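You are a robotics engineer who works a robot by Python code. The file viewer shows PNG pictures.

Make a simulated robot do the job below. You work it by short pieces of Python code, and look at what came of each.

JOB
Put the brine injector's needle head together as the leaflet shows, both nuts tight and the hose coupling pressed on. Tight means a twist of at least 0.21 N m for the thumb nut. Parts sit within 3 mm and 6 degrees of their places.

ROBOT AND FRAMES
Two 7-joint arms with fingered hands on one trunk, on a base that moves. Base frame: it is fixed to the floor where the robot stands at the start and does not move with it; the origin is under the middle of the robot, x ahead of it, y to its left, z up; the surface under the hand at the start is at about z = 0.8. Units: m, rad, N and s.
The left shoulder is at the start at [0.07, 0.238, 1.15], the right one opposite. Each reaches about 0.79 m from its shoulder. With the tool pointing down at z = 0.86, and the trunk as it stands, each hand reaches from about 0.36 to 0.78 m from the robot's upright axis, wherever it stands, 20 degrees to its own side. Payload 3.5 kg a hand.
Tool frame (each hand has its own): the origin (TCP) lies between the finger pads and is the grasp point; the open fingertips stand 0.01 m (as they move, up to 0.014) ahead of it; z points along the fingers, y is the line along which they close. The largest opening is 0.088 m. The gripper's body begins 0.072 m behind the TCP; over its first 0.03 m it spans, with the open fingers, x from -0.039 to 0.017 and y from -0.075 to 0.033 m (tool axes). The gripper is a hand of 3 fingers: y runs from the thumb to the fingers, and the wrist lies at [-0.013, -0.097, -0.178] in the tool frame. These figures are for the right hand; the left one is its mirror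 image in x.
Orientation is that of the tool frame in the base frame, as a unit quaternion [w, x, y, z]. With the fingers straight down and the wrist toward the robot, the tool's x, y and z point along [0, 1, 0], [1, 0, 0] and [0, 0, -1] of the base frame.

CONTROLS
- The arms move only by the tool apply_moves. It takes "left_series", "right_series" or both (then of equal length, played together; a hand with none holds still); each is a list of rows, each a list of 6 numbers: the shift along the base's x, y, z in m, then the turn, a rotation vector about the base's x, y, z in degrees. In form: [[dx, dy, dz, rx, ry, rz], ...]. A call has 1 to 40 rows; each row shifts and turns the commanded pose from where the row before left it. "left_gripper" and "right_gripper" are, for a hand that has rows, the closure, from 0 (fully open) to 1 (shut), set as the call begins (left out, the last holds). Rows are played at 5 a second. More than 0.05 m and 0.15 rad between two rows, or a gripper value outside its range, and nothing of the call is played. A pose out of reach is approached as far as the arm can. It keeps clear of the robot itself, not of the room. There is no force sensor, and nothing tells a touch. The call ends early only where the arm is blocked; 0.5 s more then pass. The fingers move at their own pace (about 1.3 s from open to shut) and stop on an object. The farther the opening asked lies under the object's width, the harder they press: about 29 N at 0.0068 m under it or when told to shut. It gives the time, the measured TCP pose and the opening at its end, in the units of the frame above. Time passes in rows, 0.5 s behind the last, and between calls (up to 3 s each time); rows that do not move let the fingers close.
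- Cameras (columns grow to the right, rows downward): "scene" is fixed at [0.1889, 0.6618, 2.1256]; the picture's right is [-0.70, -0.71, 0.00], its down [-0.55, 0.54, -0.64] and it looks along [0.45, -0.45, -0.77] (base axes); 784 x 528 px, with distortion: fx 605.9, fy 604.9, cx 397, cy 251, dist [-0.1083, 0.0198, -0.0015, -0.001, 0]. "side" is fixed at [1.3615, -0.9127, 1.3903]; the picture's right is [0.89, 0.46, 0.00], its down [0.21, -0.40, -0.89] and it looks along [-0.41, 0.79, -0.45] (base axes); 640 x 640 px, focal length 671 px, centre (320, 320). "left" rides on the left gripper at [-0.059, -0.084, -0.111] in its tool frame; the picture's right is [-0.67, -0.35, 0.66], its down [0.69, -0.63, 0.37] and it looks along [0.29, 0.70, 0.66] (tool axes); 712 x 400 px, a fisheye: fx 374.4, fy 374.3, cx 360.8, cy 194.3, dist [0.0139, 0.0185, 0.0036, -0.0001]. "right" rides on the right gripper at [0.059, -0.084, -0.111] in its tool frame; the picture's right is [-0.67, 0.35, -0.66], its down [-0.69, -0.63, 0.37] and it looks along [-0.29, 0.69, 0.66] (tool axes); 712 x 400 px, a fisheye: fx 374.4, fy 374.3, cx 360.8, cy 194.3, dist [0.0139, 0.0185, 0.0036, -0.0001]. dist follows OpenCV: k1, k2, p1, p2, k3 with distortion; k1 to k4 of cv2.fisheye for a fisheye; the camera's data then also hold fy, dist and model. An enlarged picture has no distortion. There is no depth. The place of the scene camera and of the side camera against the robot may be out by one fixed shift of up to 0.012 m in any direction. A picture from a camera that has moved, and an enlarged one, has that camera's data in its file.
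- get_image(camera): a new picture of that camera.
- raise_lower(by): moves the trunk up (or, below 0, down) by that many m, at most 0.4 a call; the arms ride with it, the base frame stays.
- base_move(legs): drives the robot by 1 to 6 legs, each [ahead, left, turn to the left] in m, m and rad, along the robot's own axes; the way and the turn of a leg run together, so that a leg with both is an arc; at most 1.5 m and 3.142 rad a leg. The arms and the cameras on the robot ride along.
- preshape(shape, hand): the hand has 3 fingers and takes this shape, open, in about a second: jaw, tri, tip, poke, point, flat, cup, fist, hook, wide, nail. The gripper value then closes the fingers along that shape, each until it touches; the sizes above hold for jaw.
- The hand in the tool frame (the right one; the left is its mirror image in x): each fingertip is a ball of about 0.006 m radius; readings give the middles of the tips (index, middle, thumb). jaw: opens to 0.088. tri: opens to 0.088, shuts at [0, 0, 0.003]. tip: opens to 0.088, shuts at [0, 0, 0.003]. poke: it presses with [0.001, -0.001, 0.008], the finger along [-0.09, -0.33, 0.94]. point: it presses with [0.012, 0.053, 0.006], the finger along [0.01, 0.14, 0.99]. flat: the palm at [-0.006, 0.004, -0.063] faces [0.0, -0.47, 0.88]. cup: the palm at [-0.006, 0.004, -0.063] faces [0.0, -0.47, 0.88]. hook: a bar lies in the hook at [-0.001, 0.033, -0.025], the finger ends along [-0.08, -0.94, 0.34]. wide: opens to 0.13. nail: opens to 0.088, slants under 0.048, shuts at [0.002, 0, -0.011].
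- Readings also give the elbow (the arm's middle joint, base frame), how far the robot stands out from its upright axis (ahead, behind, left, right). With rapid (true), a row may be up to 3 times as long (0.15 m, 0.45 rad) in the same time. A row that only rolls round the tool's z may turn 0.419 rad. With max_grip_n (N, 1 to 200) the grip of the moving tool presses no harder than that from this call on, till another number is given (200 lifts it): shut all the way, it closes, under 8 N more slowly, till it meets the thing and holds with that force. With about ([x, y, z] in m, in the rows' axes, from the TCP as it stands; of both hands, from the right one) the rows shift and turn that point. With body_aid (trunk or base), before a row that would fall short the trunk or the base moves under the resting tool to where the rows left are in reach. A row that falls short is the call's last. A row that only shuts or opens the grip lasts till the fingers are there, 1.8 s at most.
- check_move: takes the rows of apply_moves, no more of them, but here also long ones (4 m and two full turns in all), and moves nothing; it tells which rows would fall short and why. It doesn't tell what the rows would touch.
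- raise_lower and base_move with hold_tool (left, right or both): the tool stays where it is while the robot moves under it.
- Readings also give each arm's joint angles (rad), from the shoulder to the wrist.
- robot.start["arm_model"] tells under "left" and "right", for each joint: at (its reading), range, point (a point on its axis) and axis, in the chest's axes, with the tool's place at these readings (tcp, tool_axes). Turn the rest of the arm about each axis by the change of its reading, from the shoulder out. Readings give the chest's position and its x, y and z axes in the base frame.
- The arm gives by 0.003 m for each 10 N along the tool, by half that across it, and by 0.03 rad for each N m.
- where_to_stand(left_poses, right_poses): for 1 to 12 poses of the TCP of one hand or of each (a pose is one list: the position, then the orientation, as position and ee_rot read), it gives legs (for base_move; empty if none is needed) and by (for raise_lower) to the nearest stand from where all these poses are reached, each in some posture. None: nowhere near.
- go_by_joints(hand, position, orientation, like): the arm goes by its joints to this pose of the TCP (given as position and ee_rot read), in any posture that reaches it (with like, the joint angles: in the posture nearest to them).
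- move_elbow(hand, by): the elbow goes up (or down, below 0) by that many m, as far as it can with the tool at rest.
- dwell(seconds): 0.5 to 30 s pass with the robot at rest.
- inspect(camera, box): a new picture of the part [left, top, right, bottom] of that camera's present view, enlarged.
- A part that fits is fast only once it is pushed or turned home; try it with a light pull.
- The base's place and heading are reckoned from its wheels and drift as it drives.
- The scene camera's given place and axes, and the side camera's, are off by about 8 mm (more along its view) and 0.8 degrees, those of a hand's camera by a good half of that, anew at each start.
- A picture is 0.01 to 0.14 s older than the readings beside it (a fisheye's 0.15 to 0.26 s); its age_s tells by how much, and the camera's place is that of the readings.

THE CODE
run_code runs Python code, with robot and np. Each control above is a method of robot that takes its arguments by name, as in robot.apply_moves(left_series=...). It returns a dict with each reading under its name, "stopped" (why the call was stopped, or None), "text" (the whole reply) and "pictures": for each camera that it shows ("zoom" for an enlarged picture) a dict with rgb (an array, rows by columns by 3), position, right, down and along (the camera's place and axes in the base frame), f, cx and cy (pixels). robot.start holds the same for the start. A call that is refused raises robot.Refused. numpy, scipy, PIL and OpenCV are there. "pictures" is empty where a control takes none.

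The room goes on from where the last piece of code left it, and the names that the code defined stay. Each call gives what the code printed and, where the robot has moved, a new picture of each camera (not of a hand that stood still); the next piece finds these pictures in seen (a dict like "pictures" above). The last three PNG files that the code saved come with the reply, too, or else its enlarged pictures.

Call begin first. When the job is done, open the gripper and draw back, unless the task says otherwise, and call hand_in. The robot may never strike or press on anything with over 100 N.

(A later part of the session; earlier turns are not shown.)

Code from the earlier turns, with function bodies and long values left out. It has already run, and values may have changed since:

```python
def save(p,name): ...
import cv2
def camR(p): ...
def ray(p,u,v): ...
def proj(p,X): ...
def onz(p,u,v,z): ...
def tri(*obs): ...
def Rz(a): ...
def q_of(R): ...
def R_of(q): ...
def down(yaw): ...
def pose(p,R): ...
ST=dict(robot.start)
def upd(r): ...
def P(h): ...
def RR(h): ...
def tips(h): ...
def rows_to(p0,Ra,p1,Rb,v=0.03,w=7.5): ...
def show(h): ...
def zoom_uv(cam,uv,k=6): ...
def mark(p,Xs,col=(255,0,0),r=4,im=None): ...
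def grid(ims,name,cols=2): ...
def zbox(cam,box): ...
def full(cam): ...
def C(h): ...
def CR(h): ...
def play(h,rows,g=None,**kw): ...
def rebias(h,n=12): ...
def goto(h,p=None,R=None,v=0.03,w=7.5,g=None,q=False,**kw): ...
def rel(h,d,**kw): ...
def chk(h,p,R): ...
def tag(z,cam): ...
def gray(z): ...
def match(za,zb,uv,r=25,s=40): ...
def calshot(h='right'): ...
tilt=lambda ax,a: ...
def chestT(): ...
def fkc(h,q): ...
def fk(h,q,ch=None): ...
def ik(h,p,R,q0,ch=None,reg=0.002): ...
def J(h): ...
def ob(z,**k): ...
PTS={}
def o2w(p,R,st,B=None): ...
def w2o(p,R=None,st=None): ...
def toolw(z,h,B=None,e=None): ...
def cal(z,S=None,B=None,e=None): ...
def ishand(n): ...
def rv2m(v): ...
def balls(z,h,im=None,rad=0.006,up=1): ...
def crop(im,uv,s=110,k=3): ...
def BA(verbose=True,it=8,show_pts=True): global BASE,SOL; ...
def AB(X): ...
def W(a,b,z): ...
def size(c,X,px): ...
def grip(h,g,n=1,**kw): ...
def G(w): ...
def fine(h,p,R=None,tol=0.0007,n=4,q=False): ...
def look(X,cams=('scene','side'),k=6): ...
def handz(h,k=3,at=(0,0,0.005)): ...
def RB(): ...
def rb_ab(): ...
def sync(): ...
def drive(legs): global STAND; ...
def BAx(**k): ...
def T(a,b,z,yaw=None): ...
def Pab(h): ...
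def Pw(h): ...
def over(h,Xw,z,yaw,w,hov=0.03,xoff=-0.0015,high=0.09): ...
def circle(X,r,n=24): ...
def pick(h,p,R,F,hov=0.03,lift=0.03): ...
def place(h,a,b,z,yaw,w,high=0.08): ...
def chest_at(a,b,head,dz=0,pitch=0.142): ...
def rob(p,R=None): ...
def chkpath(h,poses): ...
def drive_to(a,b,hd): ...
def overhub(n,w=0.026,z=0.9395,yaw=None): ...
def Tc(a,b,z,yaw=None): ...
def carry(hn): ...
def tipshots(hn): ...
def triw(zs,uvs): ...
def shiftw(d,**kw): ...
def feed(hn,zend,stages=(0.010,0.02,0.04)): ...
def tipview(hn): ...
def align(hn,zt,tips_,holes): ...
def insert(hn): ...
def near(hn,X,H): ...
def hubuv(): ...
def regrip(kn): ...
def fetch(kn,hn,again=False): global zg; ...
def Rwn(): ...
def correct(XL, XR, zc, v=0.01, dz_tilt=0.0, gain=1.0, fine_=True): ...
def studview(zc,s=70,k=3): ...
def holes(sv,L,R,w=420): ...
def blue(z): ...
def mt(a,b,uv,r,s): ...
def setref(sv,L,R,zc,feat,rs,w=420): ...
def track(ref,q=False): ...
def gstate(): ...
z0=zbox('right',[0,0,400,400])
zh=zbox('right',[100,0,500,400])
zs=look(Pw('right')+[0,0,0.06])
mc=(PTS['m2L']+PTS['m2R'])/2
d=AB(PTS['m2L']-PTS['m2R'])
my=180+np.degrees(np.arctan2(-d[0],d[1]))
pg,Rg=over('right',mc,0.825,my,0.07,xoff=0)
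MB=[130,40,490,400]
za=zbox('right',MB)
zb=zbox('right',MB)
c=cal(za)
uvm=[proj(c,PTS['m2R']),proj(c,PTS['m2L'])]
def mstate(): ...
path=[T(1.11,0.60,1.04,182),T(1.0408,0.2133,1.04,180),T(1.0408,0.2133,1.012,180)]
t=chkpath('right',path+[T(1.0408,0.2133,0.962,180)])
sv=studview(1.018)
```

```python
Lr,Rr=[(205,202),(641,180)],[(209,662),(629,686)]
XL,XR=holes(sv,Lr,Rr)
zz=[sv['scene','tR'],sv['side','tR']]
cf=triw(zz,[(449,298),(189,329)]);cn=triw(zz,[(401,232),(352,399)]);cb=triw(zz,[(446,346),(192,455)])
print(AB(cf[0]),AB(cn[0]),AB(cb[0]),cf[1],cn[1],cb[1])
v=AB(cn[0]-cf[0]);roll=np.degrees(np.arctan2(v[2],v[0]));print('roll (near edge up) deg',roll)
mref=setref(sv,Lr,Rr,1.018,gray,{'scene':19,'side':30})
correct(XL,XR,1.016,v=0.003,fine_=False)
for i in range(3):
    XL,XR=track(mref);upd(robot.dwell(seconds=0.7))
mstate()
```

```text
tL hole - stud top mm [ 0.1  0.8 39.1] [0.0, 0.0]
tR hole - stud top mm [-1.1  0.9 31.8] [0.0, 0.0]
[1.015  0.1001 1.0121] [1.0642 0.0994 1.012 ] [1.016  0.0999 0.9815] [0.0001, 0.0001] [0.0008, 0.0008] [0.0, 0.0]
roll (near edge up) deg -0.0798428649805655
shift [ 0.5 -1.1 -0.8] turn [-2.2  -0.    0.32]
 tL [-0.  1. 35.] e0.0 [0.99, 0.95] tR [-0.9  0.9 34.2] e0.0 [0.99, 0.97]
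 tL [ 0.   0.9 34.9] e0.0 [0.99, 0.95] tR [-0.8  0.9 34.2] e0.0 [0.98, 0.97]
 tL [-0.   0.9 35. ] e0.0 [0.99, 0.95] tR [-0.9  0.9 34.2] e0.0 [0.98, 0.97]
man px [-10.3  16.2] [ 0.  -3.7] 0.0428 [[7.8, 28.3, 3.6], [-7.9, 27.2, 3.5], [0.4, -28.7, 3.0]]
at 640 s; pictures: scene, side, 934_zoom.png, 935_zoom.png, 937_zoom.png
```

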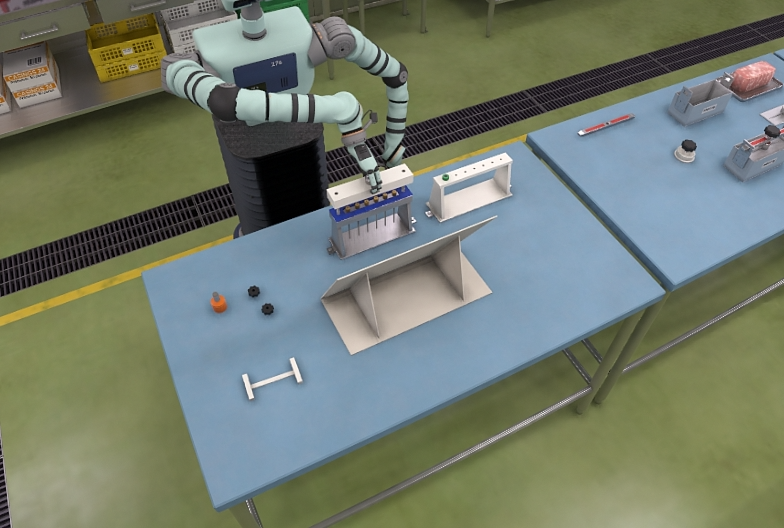

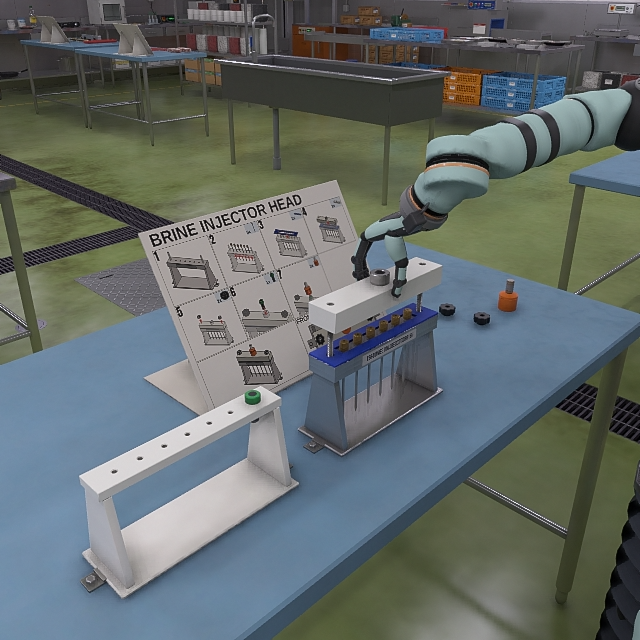

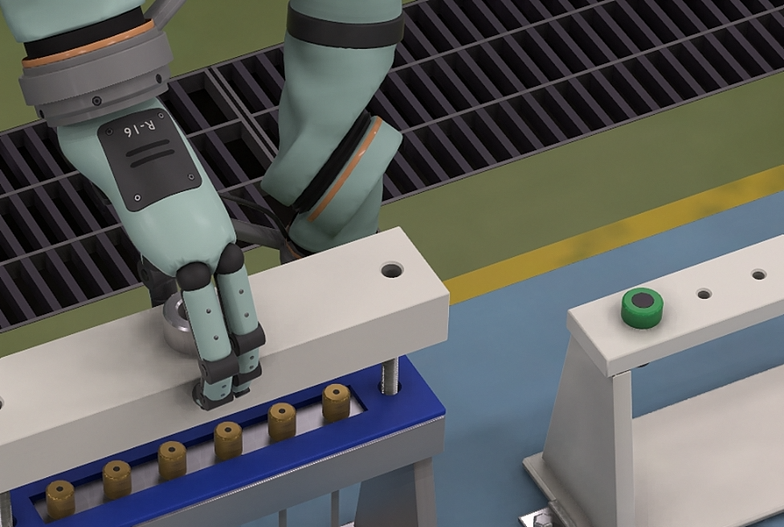

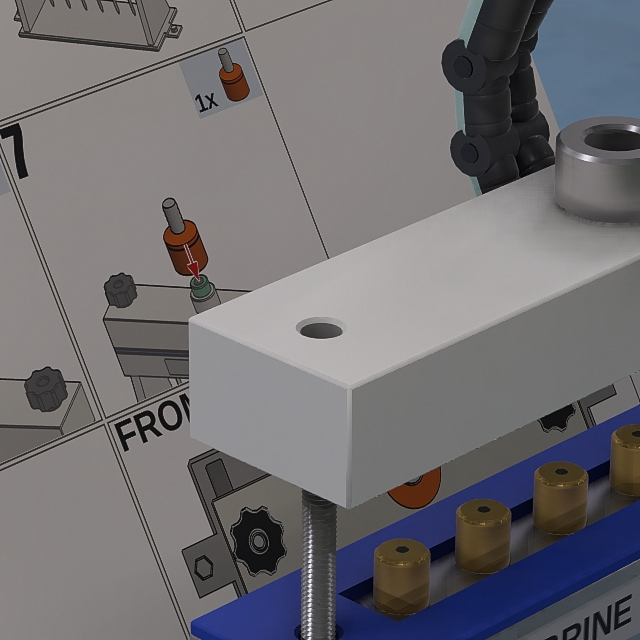

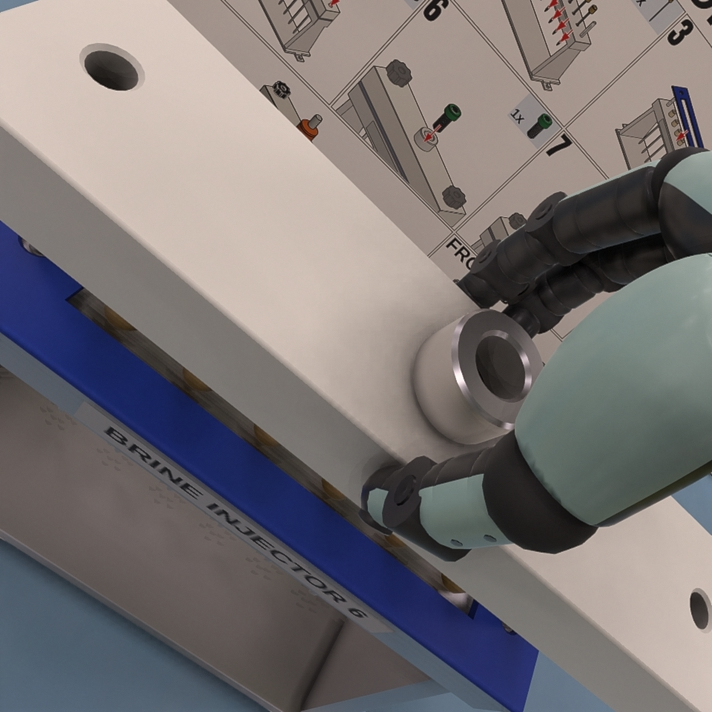

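```python
def mt2(a,uv,b,uv2,r,s):
    u,v=int(round(uv[0])),int(round(uv[1]));T_=a[v-r:v+r+1,u-r:u+r+1];U,V=int(uv2[0]),int(uv2[1]);u0,v0=max(U-r-s,0),max(V-r-s,0);I=b[v0:V+r+s+1,u0:U+r+s+1]
    M=cv2.matchTemplate(I,T_,cv2.TM_CCOEFF_NORMED);j,i=np.unravel_index(M.argmax(),M.shape)
    sub=lambda a,b,c:0.5*(a-c)/(a-2*b+c)
    du=sub(M[j,i-1],M[j,i],M[j,i+1]) if 0<i<M.shape[1]-1 else 0; dv=sub(M[j-1,i],M[j,i],M[j+1,i]) if 0<j<M.shape[0]-1 else 0
    return np.array([u0+i+r+du+uv[0]-u,v0+j+r+dv+uv[1]-v]),float(M.max())
def track2(ref,zc):
    res=[];txt=''
    for n in('tL','tR'):
        zz=[];uu=[];sc=[];X0=np.r_[PTS[n][:2],zc]
        for c in('scene','side'):
            z0,uv=ref[c,n];z=look(X0,(c,))[0]
            u,m=mt2(ref['feat'](z0),uv,ref['feat'](z),proj(cal(z),X0),ref['rs'][c],25 if c=='scene' else 45);zz.append(z);uu.append(u);sc.append(round(m,2))
        X,e=triw(zz,uu);res.append(X);txt+=' %s %s e%.1f %s'%(n,np.round(AB(X-PTS[n])*1e3,1),e[0]*1e3,sc)
    print('z %.4f'%P('right')[2],txt);return res
off=(XL[2]+XR[2])/2-P('right')[2]
for i in range(8):
    m=(XL+XR)/2-(PTS['tL']+PTS['tR'])/2
    if m[2]<0.020: break
    shiftw(np.r_[-0.7*m[:2],-0.0025],v=0.003)
    XL,XR=track2(mref,P('right')[2]+off)
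    if abs(XL[2]-XR[2])>0.005 or (XL[2]+XR[2])/2-P('right')[2]-off>0.003: print('hangs');break
mstate()
```

```text
z 1.0090  tL [ 1.  -0.2 32.7] e0.0 [0.97, 0.95] tR [ 0.3 -0.3 31.9] e0.0 [0.99, 0.97]
z 1.0064  tL [-0.   0.2 30.4] e0.1 [0.99, 0.95] tR [-0.9  0.1 29.3] e0.0 [0.98, 0.97]
z 1.0037  tL [ 0.3  0.4 27.9] e0.0 [0.99, 0.95] tR [-0.5  0.3 27. ] e0.0 [0.98, 0.98]
z 1.0018  tL [ 0.6  0.  25. ] e0.0 [0.99, 0.94] tR [-0.4 -0.1 24.1] e0.0 [0.99, 0.98]
z 0.9998  tL [ 0.9  0.  23.1] e0.0 [0.98, 0.97] tR [ 0.1 -0.  21.3] e0.0 [0.99, 0.98]
z 0.9967  tL [ 0.9  0.1 20.9] e0.0 [0.99, 0.97] tR [ 0.5  0.  18.7] e0.0 [0.98, 0.98]
man px [-12.5  18.4] [ 0.  -4.7] 0.0427 [[7.8, 28.3, 3.6], [-7.9, 27.2, 3.5], [0.4, -28.7, 3.0]]
at 644 s; pictures: scene, right, side, 967_zoom.png, 968_zoom.png, 969_zoom.png
```

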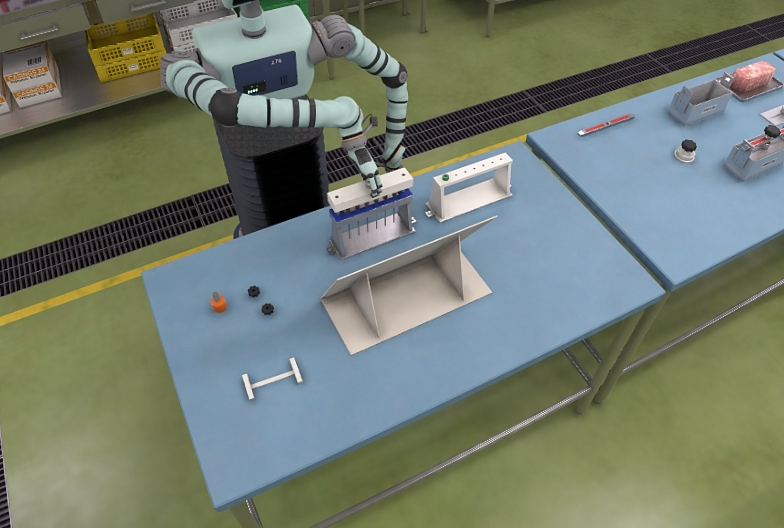

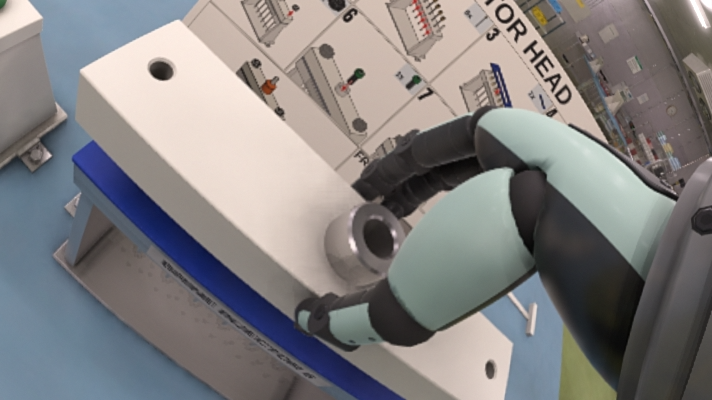

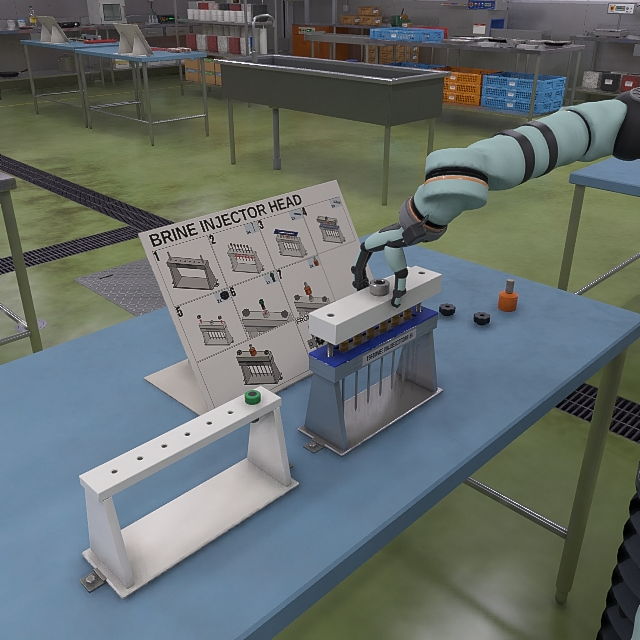

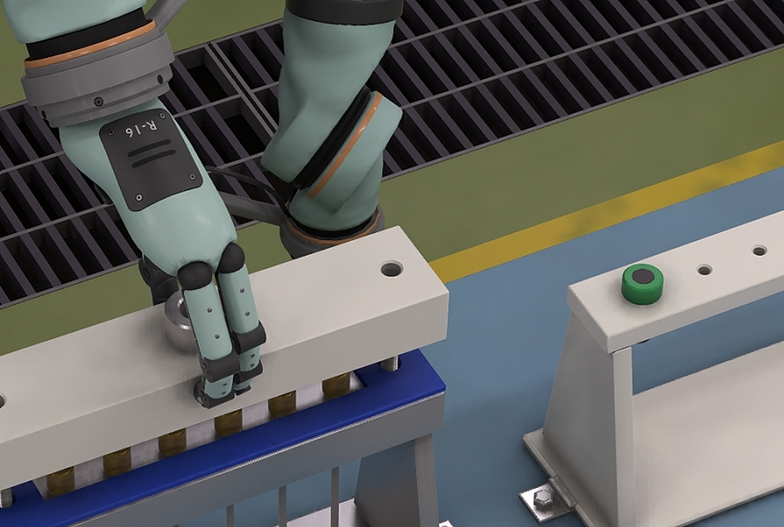

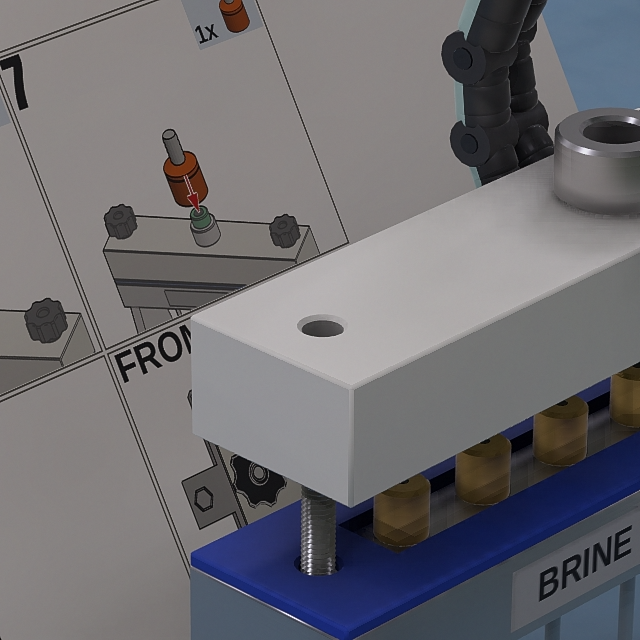

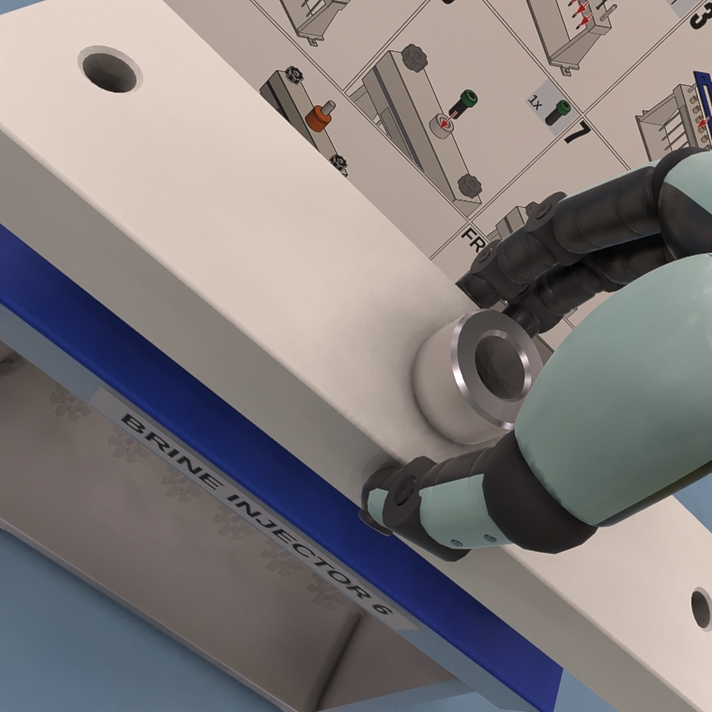

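```python
correct(XL,XR,(XL[2]+XR[2])/2-0.003,v=0.003,fine_=False);XL,XR=track2(mref,P('right')[2]+off)
for i in range(6):
    m=(XL+XR)/2-(PTS['tL']+PTS['tR'])/2
    if m[2]<0.004: break
    shiftw(np.r_[-0.6*m[:2],-0.004],v=0.003)
    XL,XR=track2(mref,P('right')[2]+off)
    assert abs(XL[2]-XR[2])<0.005 and (XL[2]+XR[2])/2-P('right')[2]-off<0.003
zend=0.9705-off;print('zend',zend)
while P('right')[2]-zend>0.0035:
    rel('right',[0,0,-min(0.004,P('right')[2]-zend-0.002)],v=0.002,q=True);print(P('right'));mstate()
sv=studview(0.972,s=100,k=2)
```

```text
shift [-0.7 -0.1 -3. ] turn [-0.68 -0.    0.12]
z 0.9950  tL [-0.8 -0.4 16.7] e0.0 [0.99, 0.94] tR [ 0.  -0.5 17.6] e0.0 [0.99, 0.97]
z 0.9894  tL [-0.9  0.2 12.2] e0.0 [0.99, 0.96] tR [ 0.2  0.  13.3] e0.0 [0.99, 0.97]
z 0.9854  tL [-0.7 -0.2  7.1] e0.1 [0.97, 0.92] tR [ 0.  -0.2  9.8] e0.0 [0.98, 0.96]
z 0.9817  tL [-0.5 -0.2  2.9] e0.0 [0.97, 0.91] tR [ 0.  -0.3  5.8] e0.0 [0.94, 0.96]
z 0.9776  tL [ 0.6  0.1 -1.3] e0.1 [0.81, 0.78] tR [ 0.3 -0.1  2.2] e0.0 [0.63, 0.93]
zend 0.9661498514580885
[ 1.1073 -0.1192  0.9743]
man px [-9.  17.9] [  0. -10.] 0.043 [[7.8, 28.3, 3.6], [-7.9, 27.2, 3.5], [0.4, -28.7, 3.0]]
[ 1.1064 -0.1181  0.9696]
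man px [ 7. 15.] [0.  6.6] 0.0428 [[7.4, 28.6, 4.1], [-6.9, 27.8, 4.9], [0.5, -29.6, 2.6]]
at 650 s; pictures: scene, right, side, a.png
```

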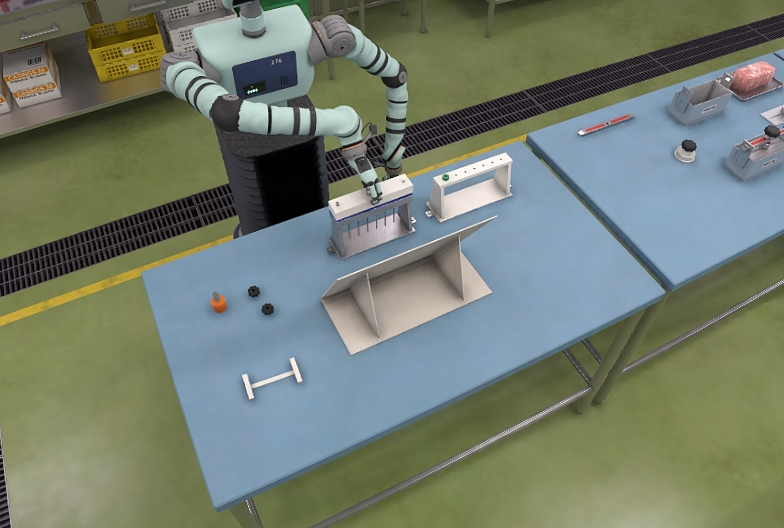

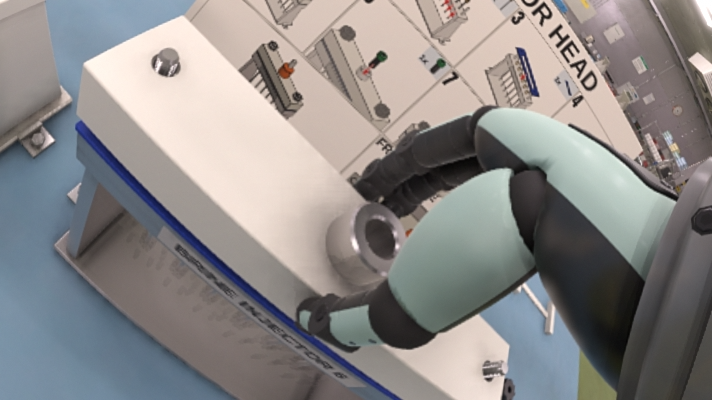

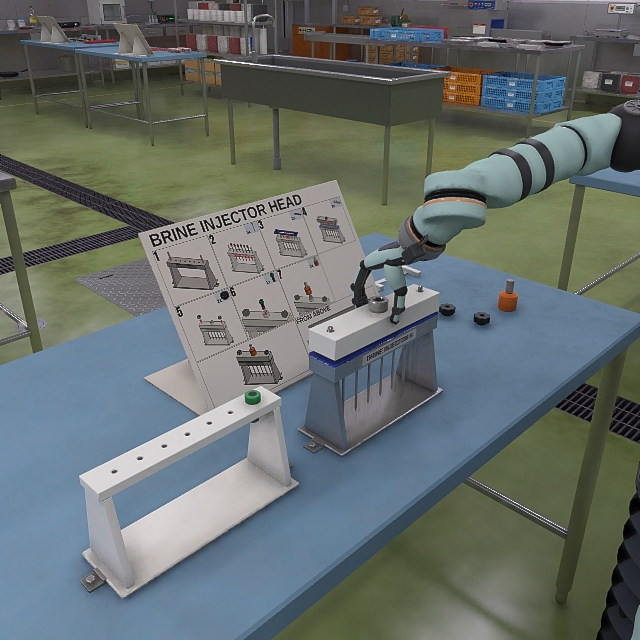

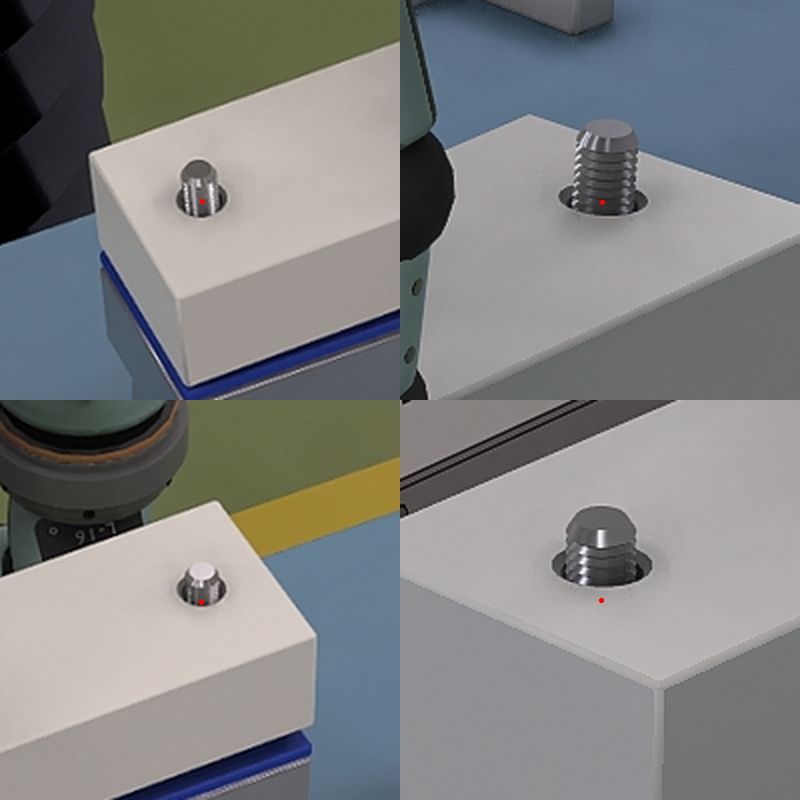

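```python
rel('right',[0,0,-0.0035],v=0.0015,q=True);print(P('right'));mstate()
grip('right',G(0.068),3)
rel('right',[0,0,0.025],v=0.006,q=True);rel('right',[0,0,0.05],v=0.02,q=True)
upd(robot.dwell(seconds=0.5))
sv=studview(0.9705,s=100,k=2)
zs=look(W(1.04,0.213,0.955),k=5);grid(zs,'b.png')
zh=zbox('right',[60,0,460,400]);save(zh,'c.png')
```

```text
[ 1.107  -0.1184  0.9664]
man px [ 6.1 27.6] [ 0. -8.] 0.0427 [[6.8, 27.8, 3.6], [-6.9, 27.8, 4.9], [0.5, -29.6, 2.6]]
right g 0.22727272727272718 w 0.0683 [[0.0069, 0.0397, 0.0033], [-0.0078, 0.0401, 0.0041], [0.0001, -0.0409, 0.0025]]
at 655 s; pictures: scene, right, side, a.png, b.png, c.png
```

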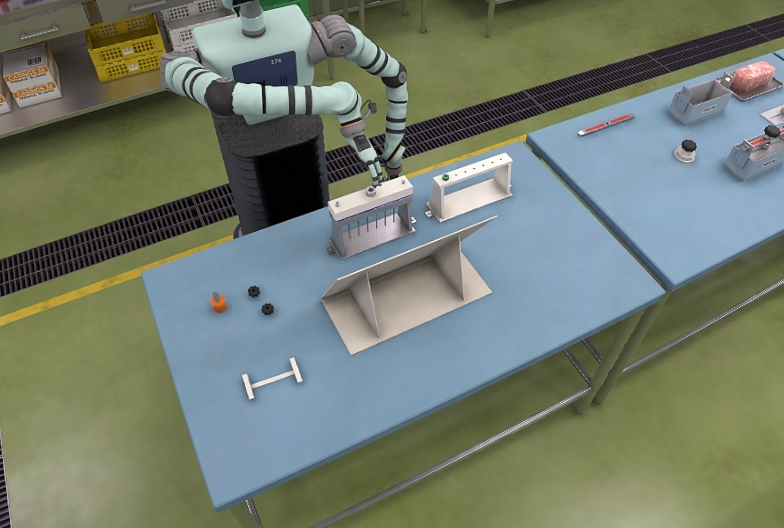

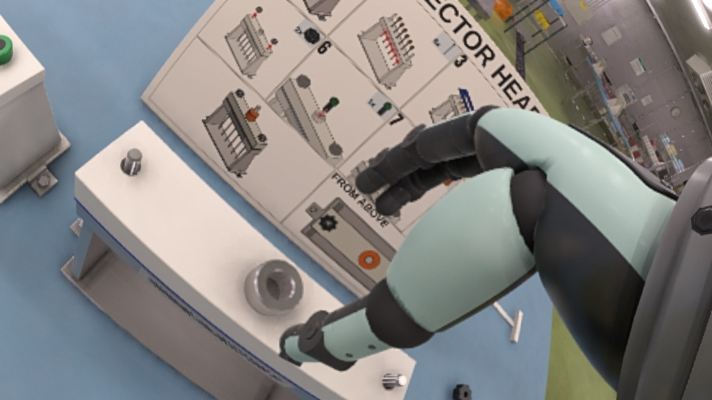

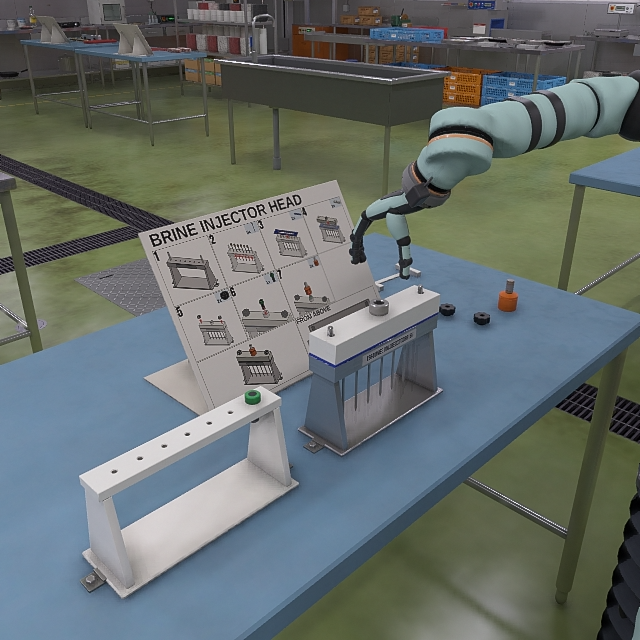

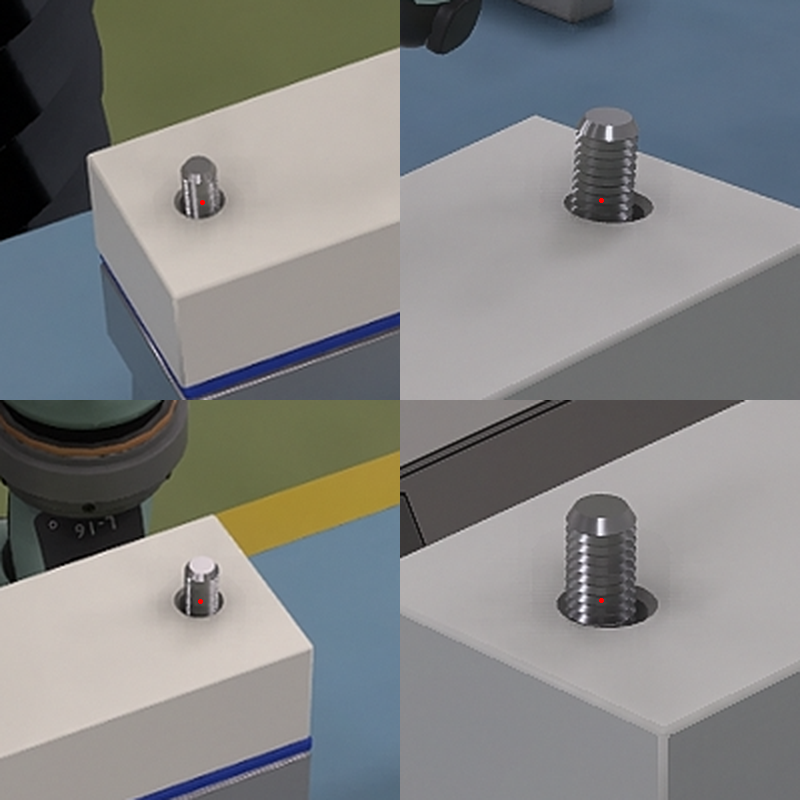

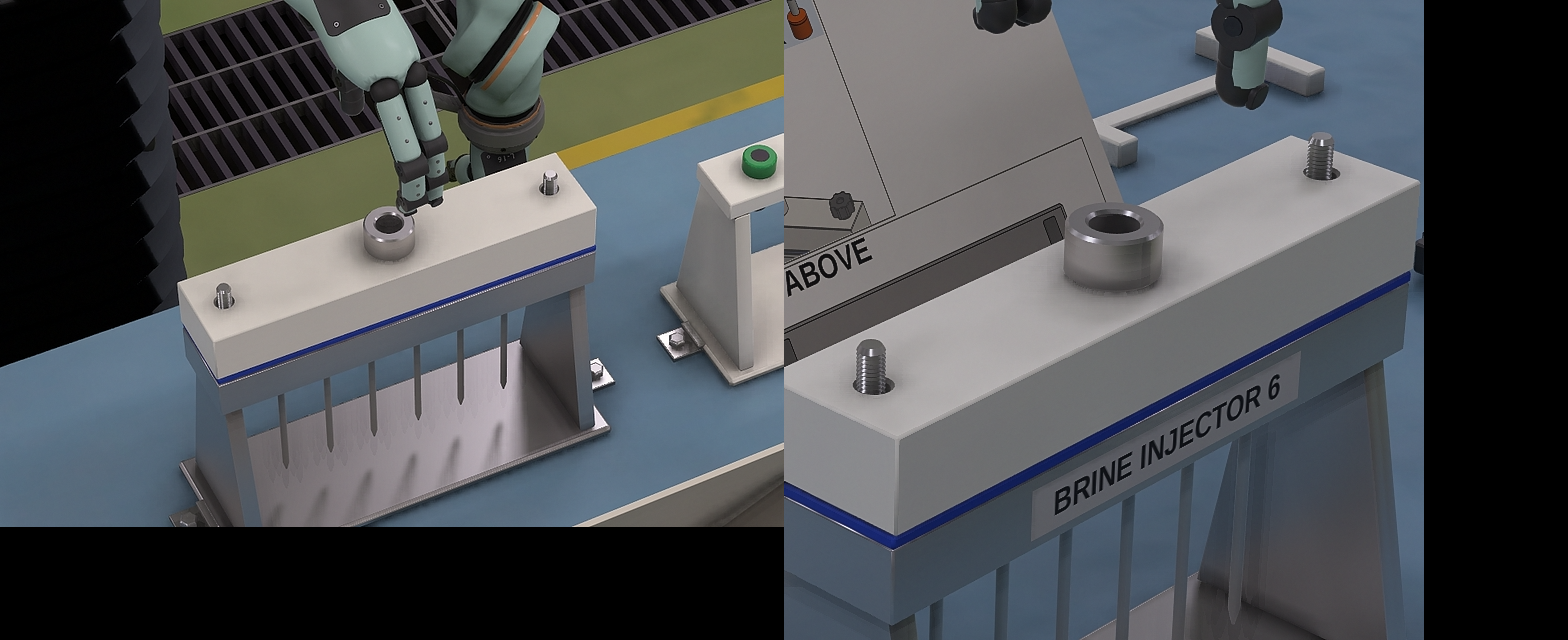

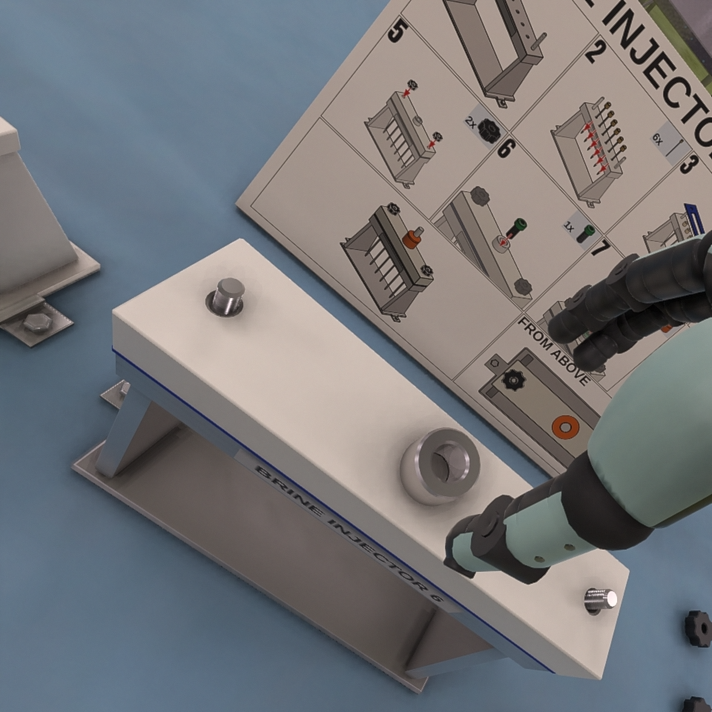

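```python
ob(zh,tR=(230,287),tL=(612,599));ob(zs[0],tL=(223,287),tR=(551,174),bC=(388,221));ob(zs[1],tL=(538,136),tR=(87,345),bC=(329,219));ob(zh,bC=(449,462))
goto('right',*T(1.06,0.40,1.06,180))
drive_to(1.585,0.19,180)
goto('right',*T(1.10,0.36,1.06,175));upd(robot.dwell(seconds=0.5))
z0=zbox('right',[30,0,430,400]);zs=look(Pw('right')+[0,0,0.06])
path=[T(1.05,0.50,1.03,165),T(1.02,0.59,0.92,160)]
t=chkpath('right',path+[T(0.994,0.586,0.816,160)]);print(t);assert t.startswith('every')
for p,R in path: goto('right',p,R,g=G(0.052))
upd(robot.dwell(seconds=0.5));zh=zbox('right',[100,0,500,400]);show('right')
grid([z0,zh],'a.png');grid(zs,'b.png')
```

```text
right at [1.1757 0.0546 1.0589] err mm [-1.8 -1.8 -1.1] deg [-0.14  0.18  0.13] w 0.0683
robot [ 1.6125 -0.2987  2.853 ] ab [   1.5782    0.1835 -179.9802] out [0.606, 0.259, 0.532, 0.395] w 0.0706 0.0683 t 658.7 | 
right at [1.2065 0.0072 1.0578] err mm [ 2.1  0.5 -2.2] deg [ 0.    0.   -0.21] w 0.0683
every row is in reach
right fingertips at the last pose, as now bent (base frame): [[1.132, 0.273, 0.812], [1.141, 0.284, 0.812], [1.201, 0.23, 0.812]]
right at [1.1989 0.1534 1.0296] err mm [ 2.5 -1.7 -0.4] deg [-0.21  0.14 -0.14] w 0.0522
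right at [1.1933 0.2523 0.9185] err mm [ 0.   2.3 -1.5] deg [-0.1   0.2  -0.06] w 0.0522
right p [1.1932 0.2519 0.9185] z [-0.0045 -0.     -1.    ] yaw 143.4 w 0.0522 j [1.527, 1.491, -1.667, 1.744, -2.354, 0.972, -2.142] t 665.6
at 666 s; pictures: scene, right, left, side, a.png, b.png
```

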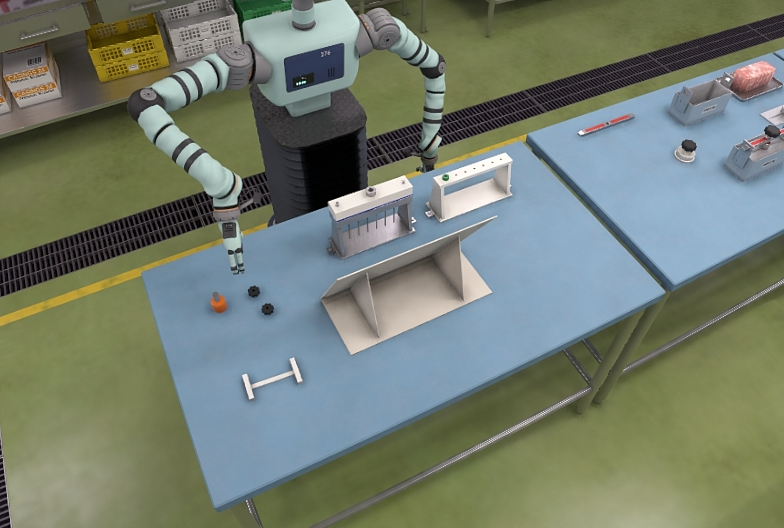

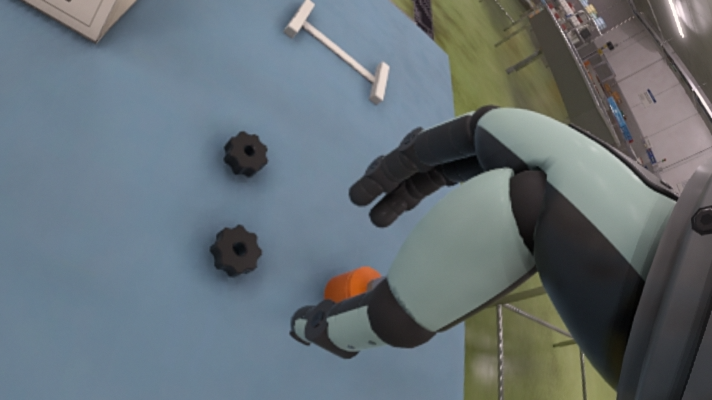

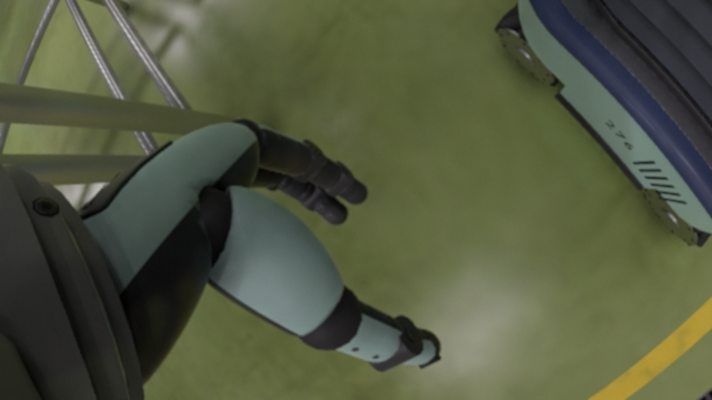

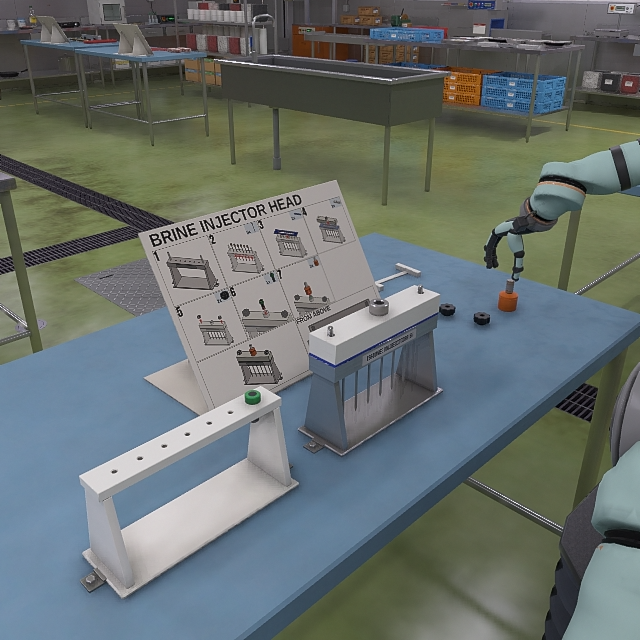

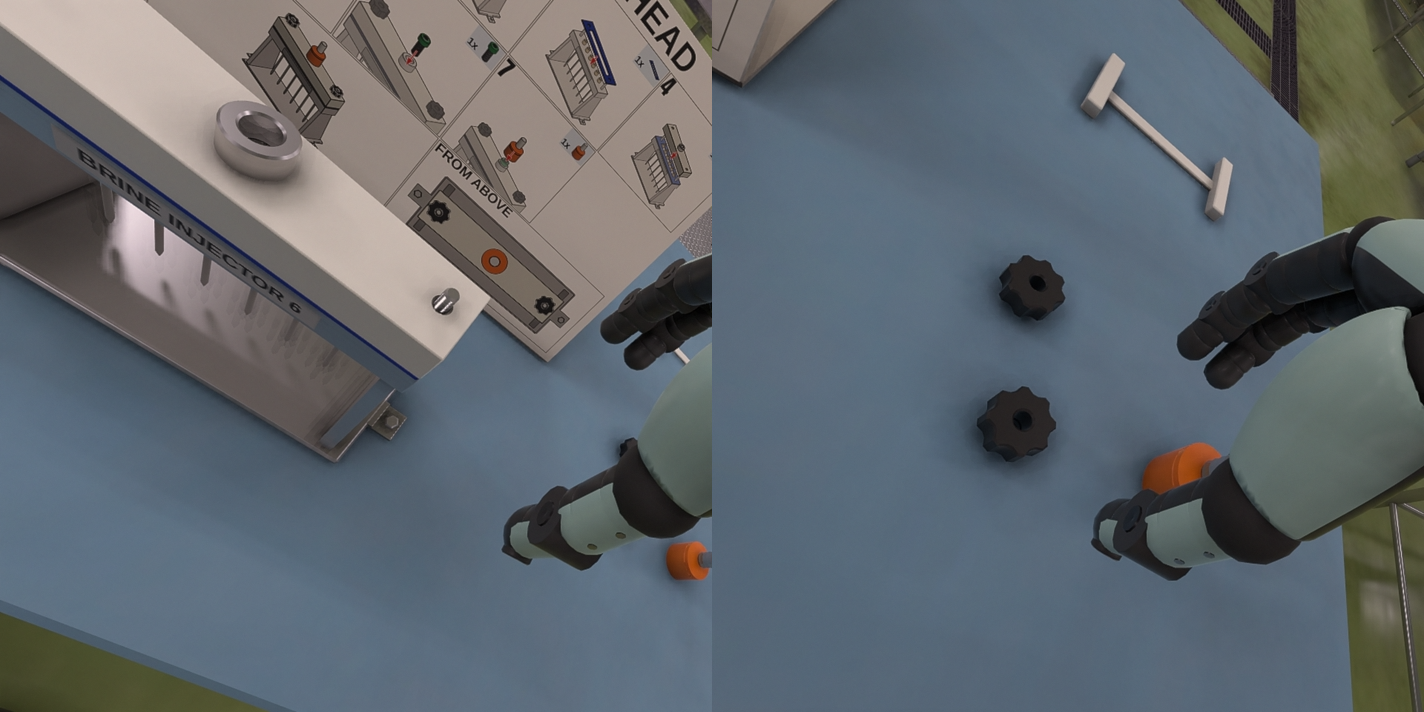

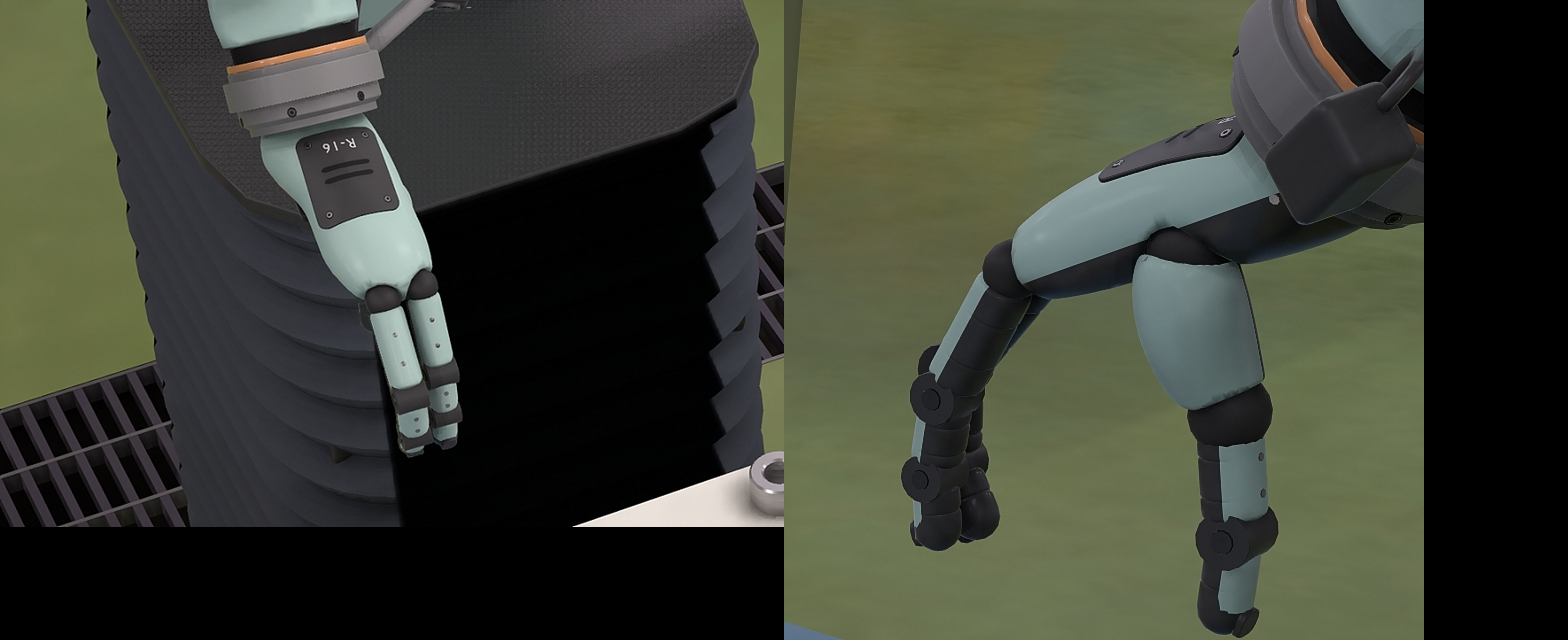

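```python
ob(z0,bC=(259,126),tL=(452,295));ob(zh,nA=(311,420),nB=(327,283))
ob(zs[0],sB=(329,215),sA=(388,199),sC=(365,134),sD=(308,146));ob(zs[1],sA=(334,163),sC=(442,132))
BAx(verbose=False);print(rb_ab(),AB(PTS['bC']),AB(PTS['tL']),AB(PTS['tR']))
pg,Rg=over('right',PTS['nA'],0.8165,160,0.052,xoff=0)
rel('right',[0,0,-0.03],v=0.008,q=True);fine('right',pg,Rg)
grip('right',1.0,4,max_grip_n=12);zgn=P('right')[2];za=handz('right',4)
rel('right',[0,0,0.05],v=0.008);zb=handz('right',4);grid([za,zb],'a.png')
assert ST['right_width']>0.018
path=[T(1.05,0.52,1.04,175),T(1.0408,0.311,1.04,200),T(1.0408,0.311,1.0,200)]
print(chkpath('right',path+[T(1.0408,0.311,0.99,y) for y in(150,100,60,40,20)]))
print(chkpath('right',path+[T(1.0408,0.311,0.99,y) for y in(210,220,230,240)]))
```

```text
rms px 0.5646870044832691 pose rms [0.3782 0.3829 0.4206 0.8411 0.6187 1.0413]
  out scene 0 lR [478.  93.] [-0.1766 -2.6038]
  out right 7 n2 [460. 492.] [1.0913 2.4241]
  out side 15 sA [321. 261.] [ 1.1332 -3.4697]
  out right 20 tL [450. 330.] [-1.9451 -1.728 ]
BASE 6 [-31.9357 -28.2042 -11.7528] sd [2.  1.3 2.9]
BASE 7 [-32.5725 -23.7426 -11.7766] sd [1.7 1.6 2.8]
BASE 11 [-76.9498  -3.6762 -27.4186] sd [1.1 1.4 1.7]
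BASE 15 [-36.5238 -29.3075   5.7393] sd [1.4 1.6 2.4]
BASE 19 [-54.1272  -5.1509 -23.8755] sd [1.3 1.6 2.5]
BASE 20 [-50.8095  -8.9462 -22.2053] sd [1.1 1.6 1.9]
BASE 21 [-51.3226  -3.9776 -21.194 ] sd [1.5 1.8 3. ]
[   1.5792    0.1879 -179.9994] [1.0422 0.2129 0.9869] [1.0412 0.3112 0.9816] [1.0412 0.1153 0.9815]
fine right [ 0.5  0.5 -0.5] iters 1
fine right [-0.7 -0.7  0.6] iters 3
right g 1.0 w 0.0245 [[0.0074, 0.0171, 0.003], [-0.0072, 0.0178, 0.0028], [-0.0002, -0.0199, 0.002]]
right at [1.164  0.2511 0.8665] err mm [ 1.1  2.4 -0.7] deg [-0.35  0.23 -0.39] w 0.0251
every row is in reach
right fingertips at the last pose, as now bent (base frame): [[1.15, -0.018, 0.986], [1.15, -0.032, 0.986], [1.113, -0.026, 0.987]]
right hand would fall short: row 6, 7 (row 6: joint 7 at its end (1 is at the shoulder); short by 0.002 m and 0.087 rad; another posture of the arm reaches the last pose; with body_aid the robot looks for a place from which the rows are in reach)
right fingertips at the last pose, as now bent (base frame): [[1.126, -0.043, 0.986], [1.116, -0.033, 0.986], [1.148, -0.013, 0.987]]
at 676 s; pictures: scene, right, side, a.png
```

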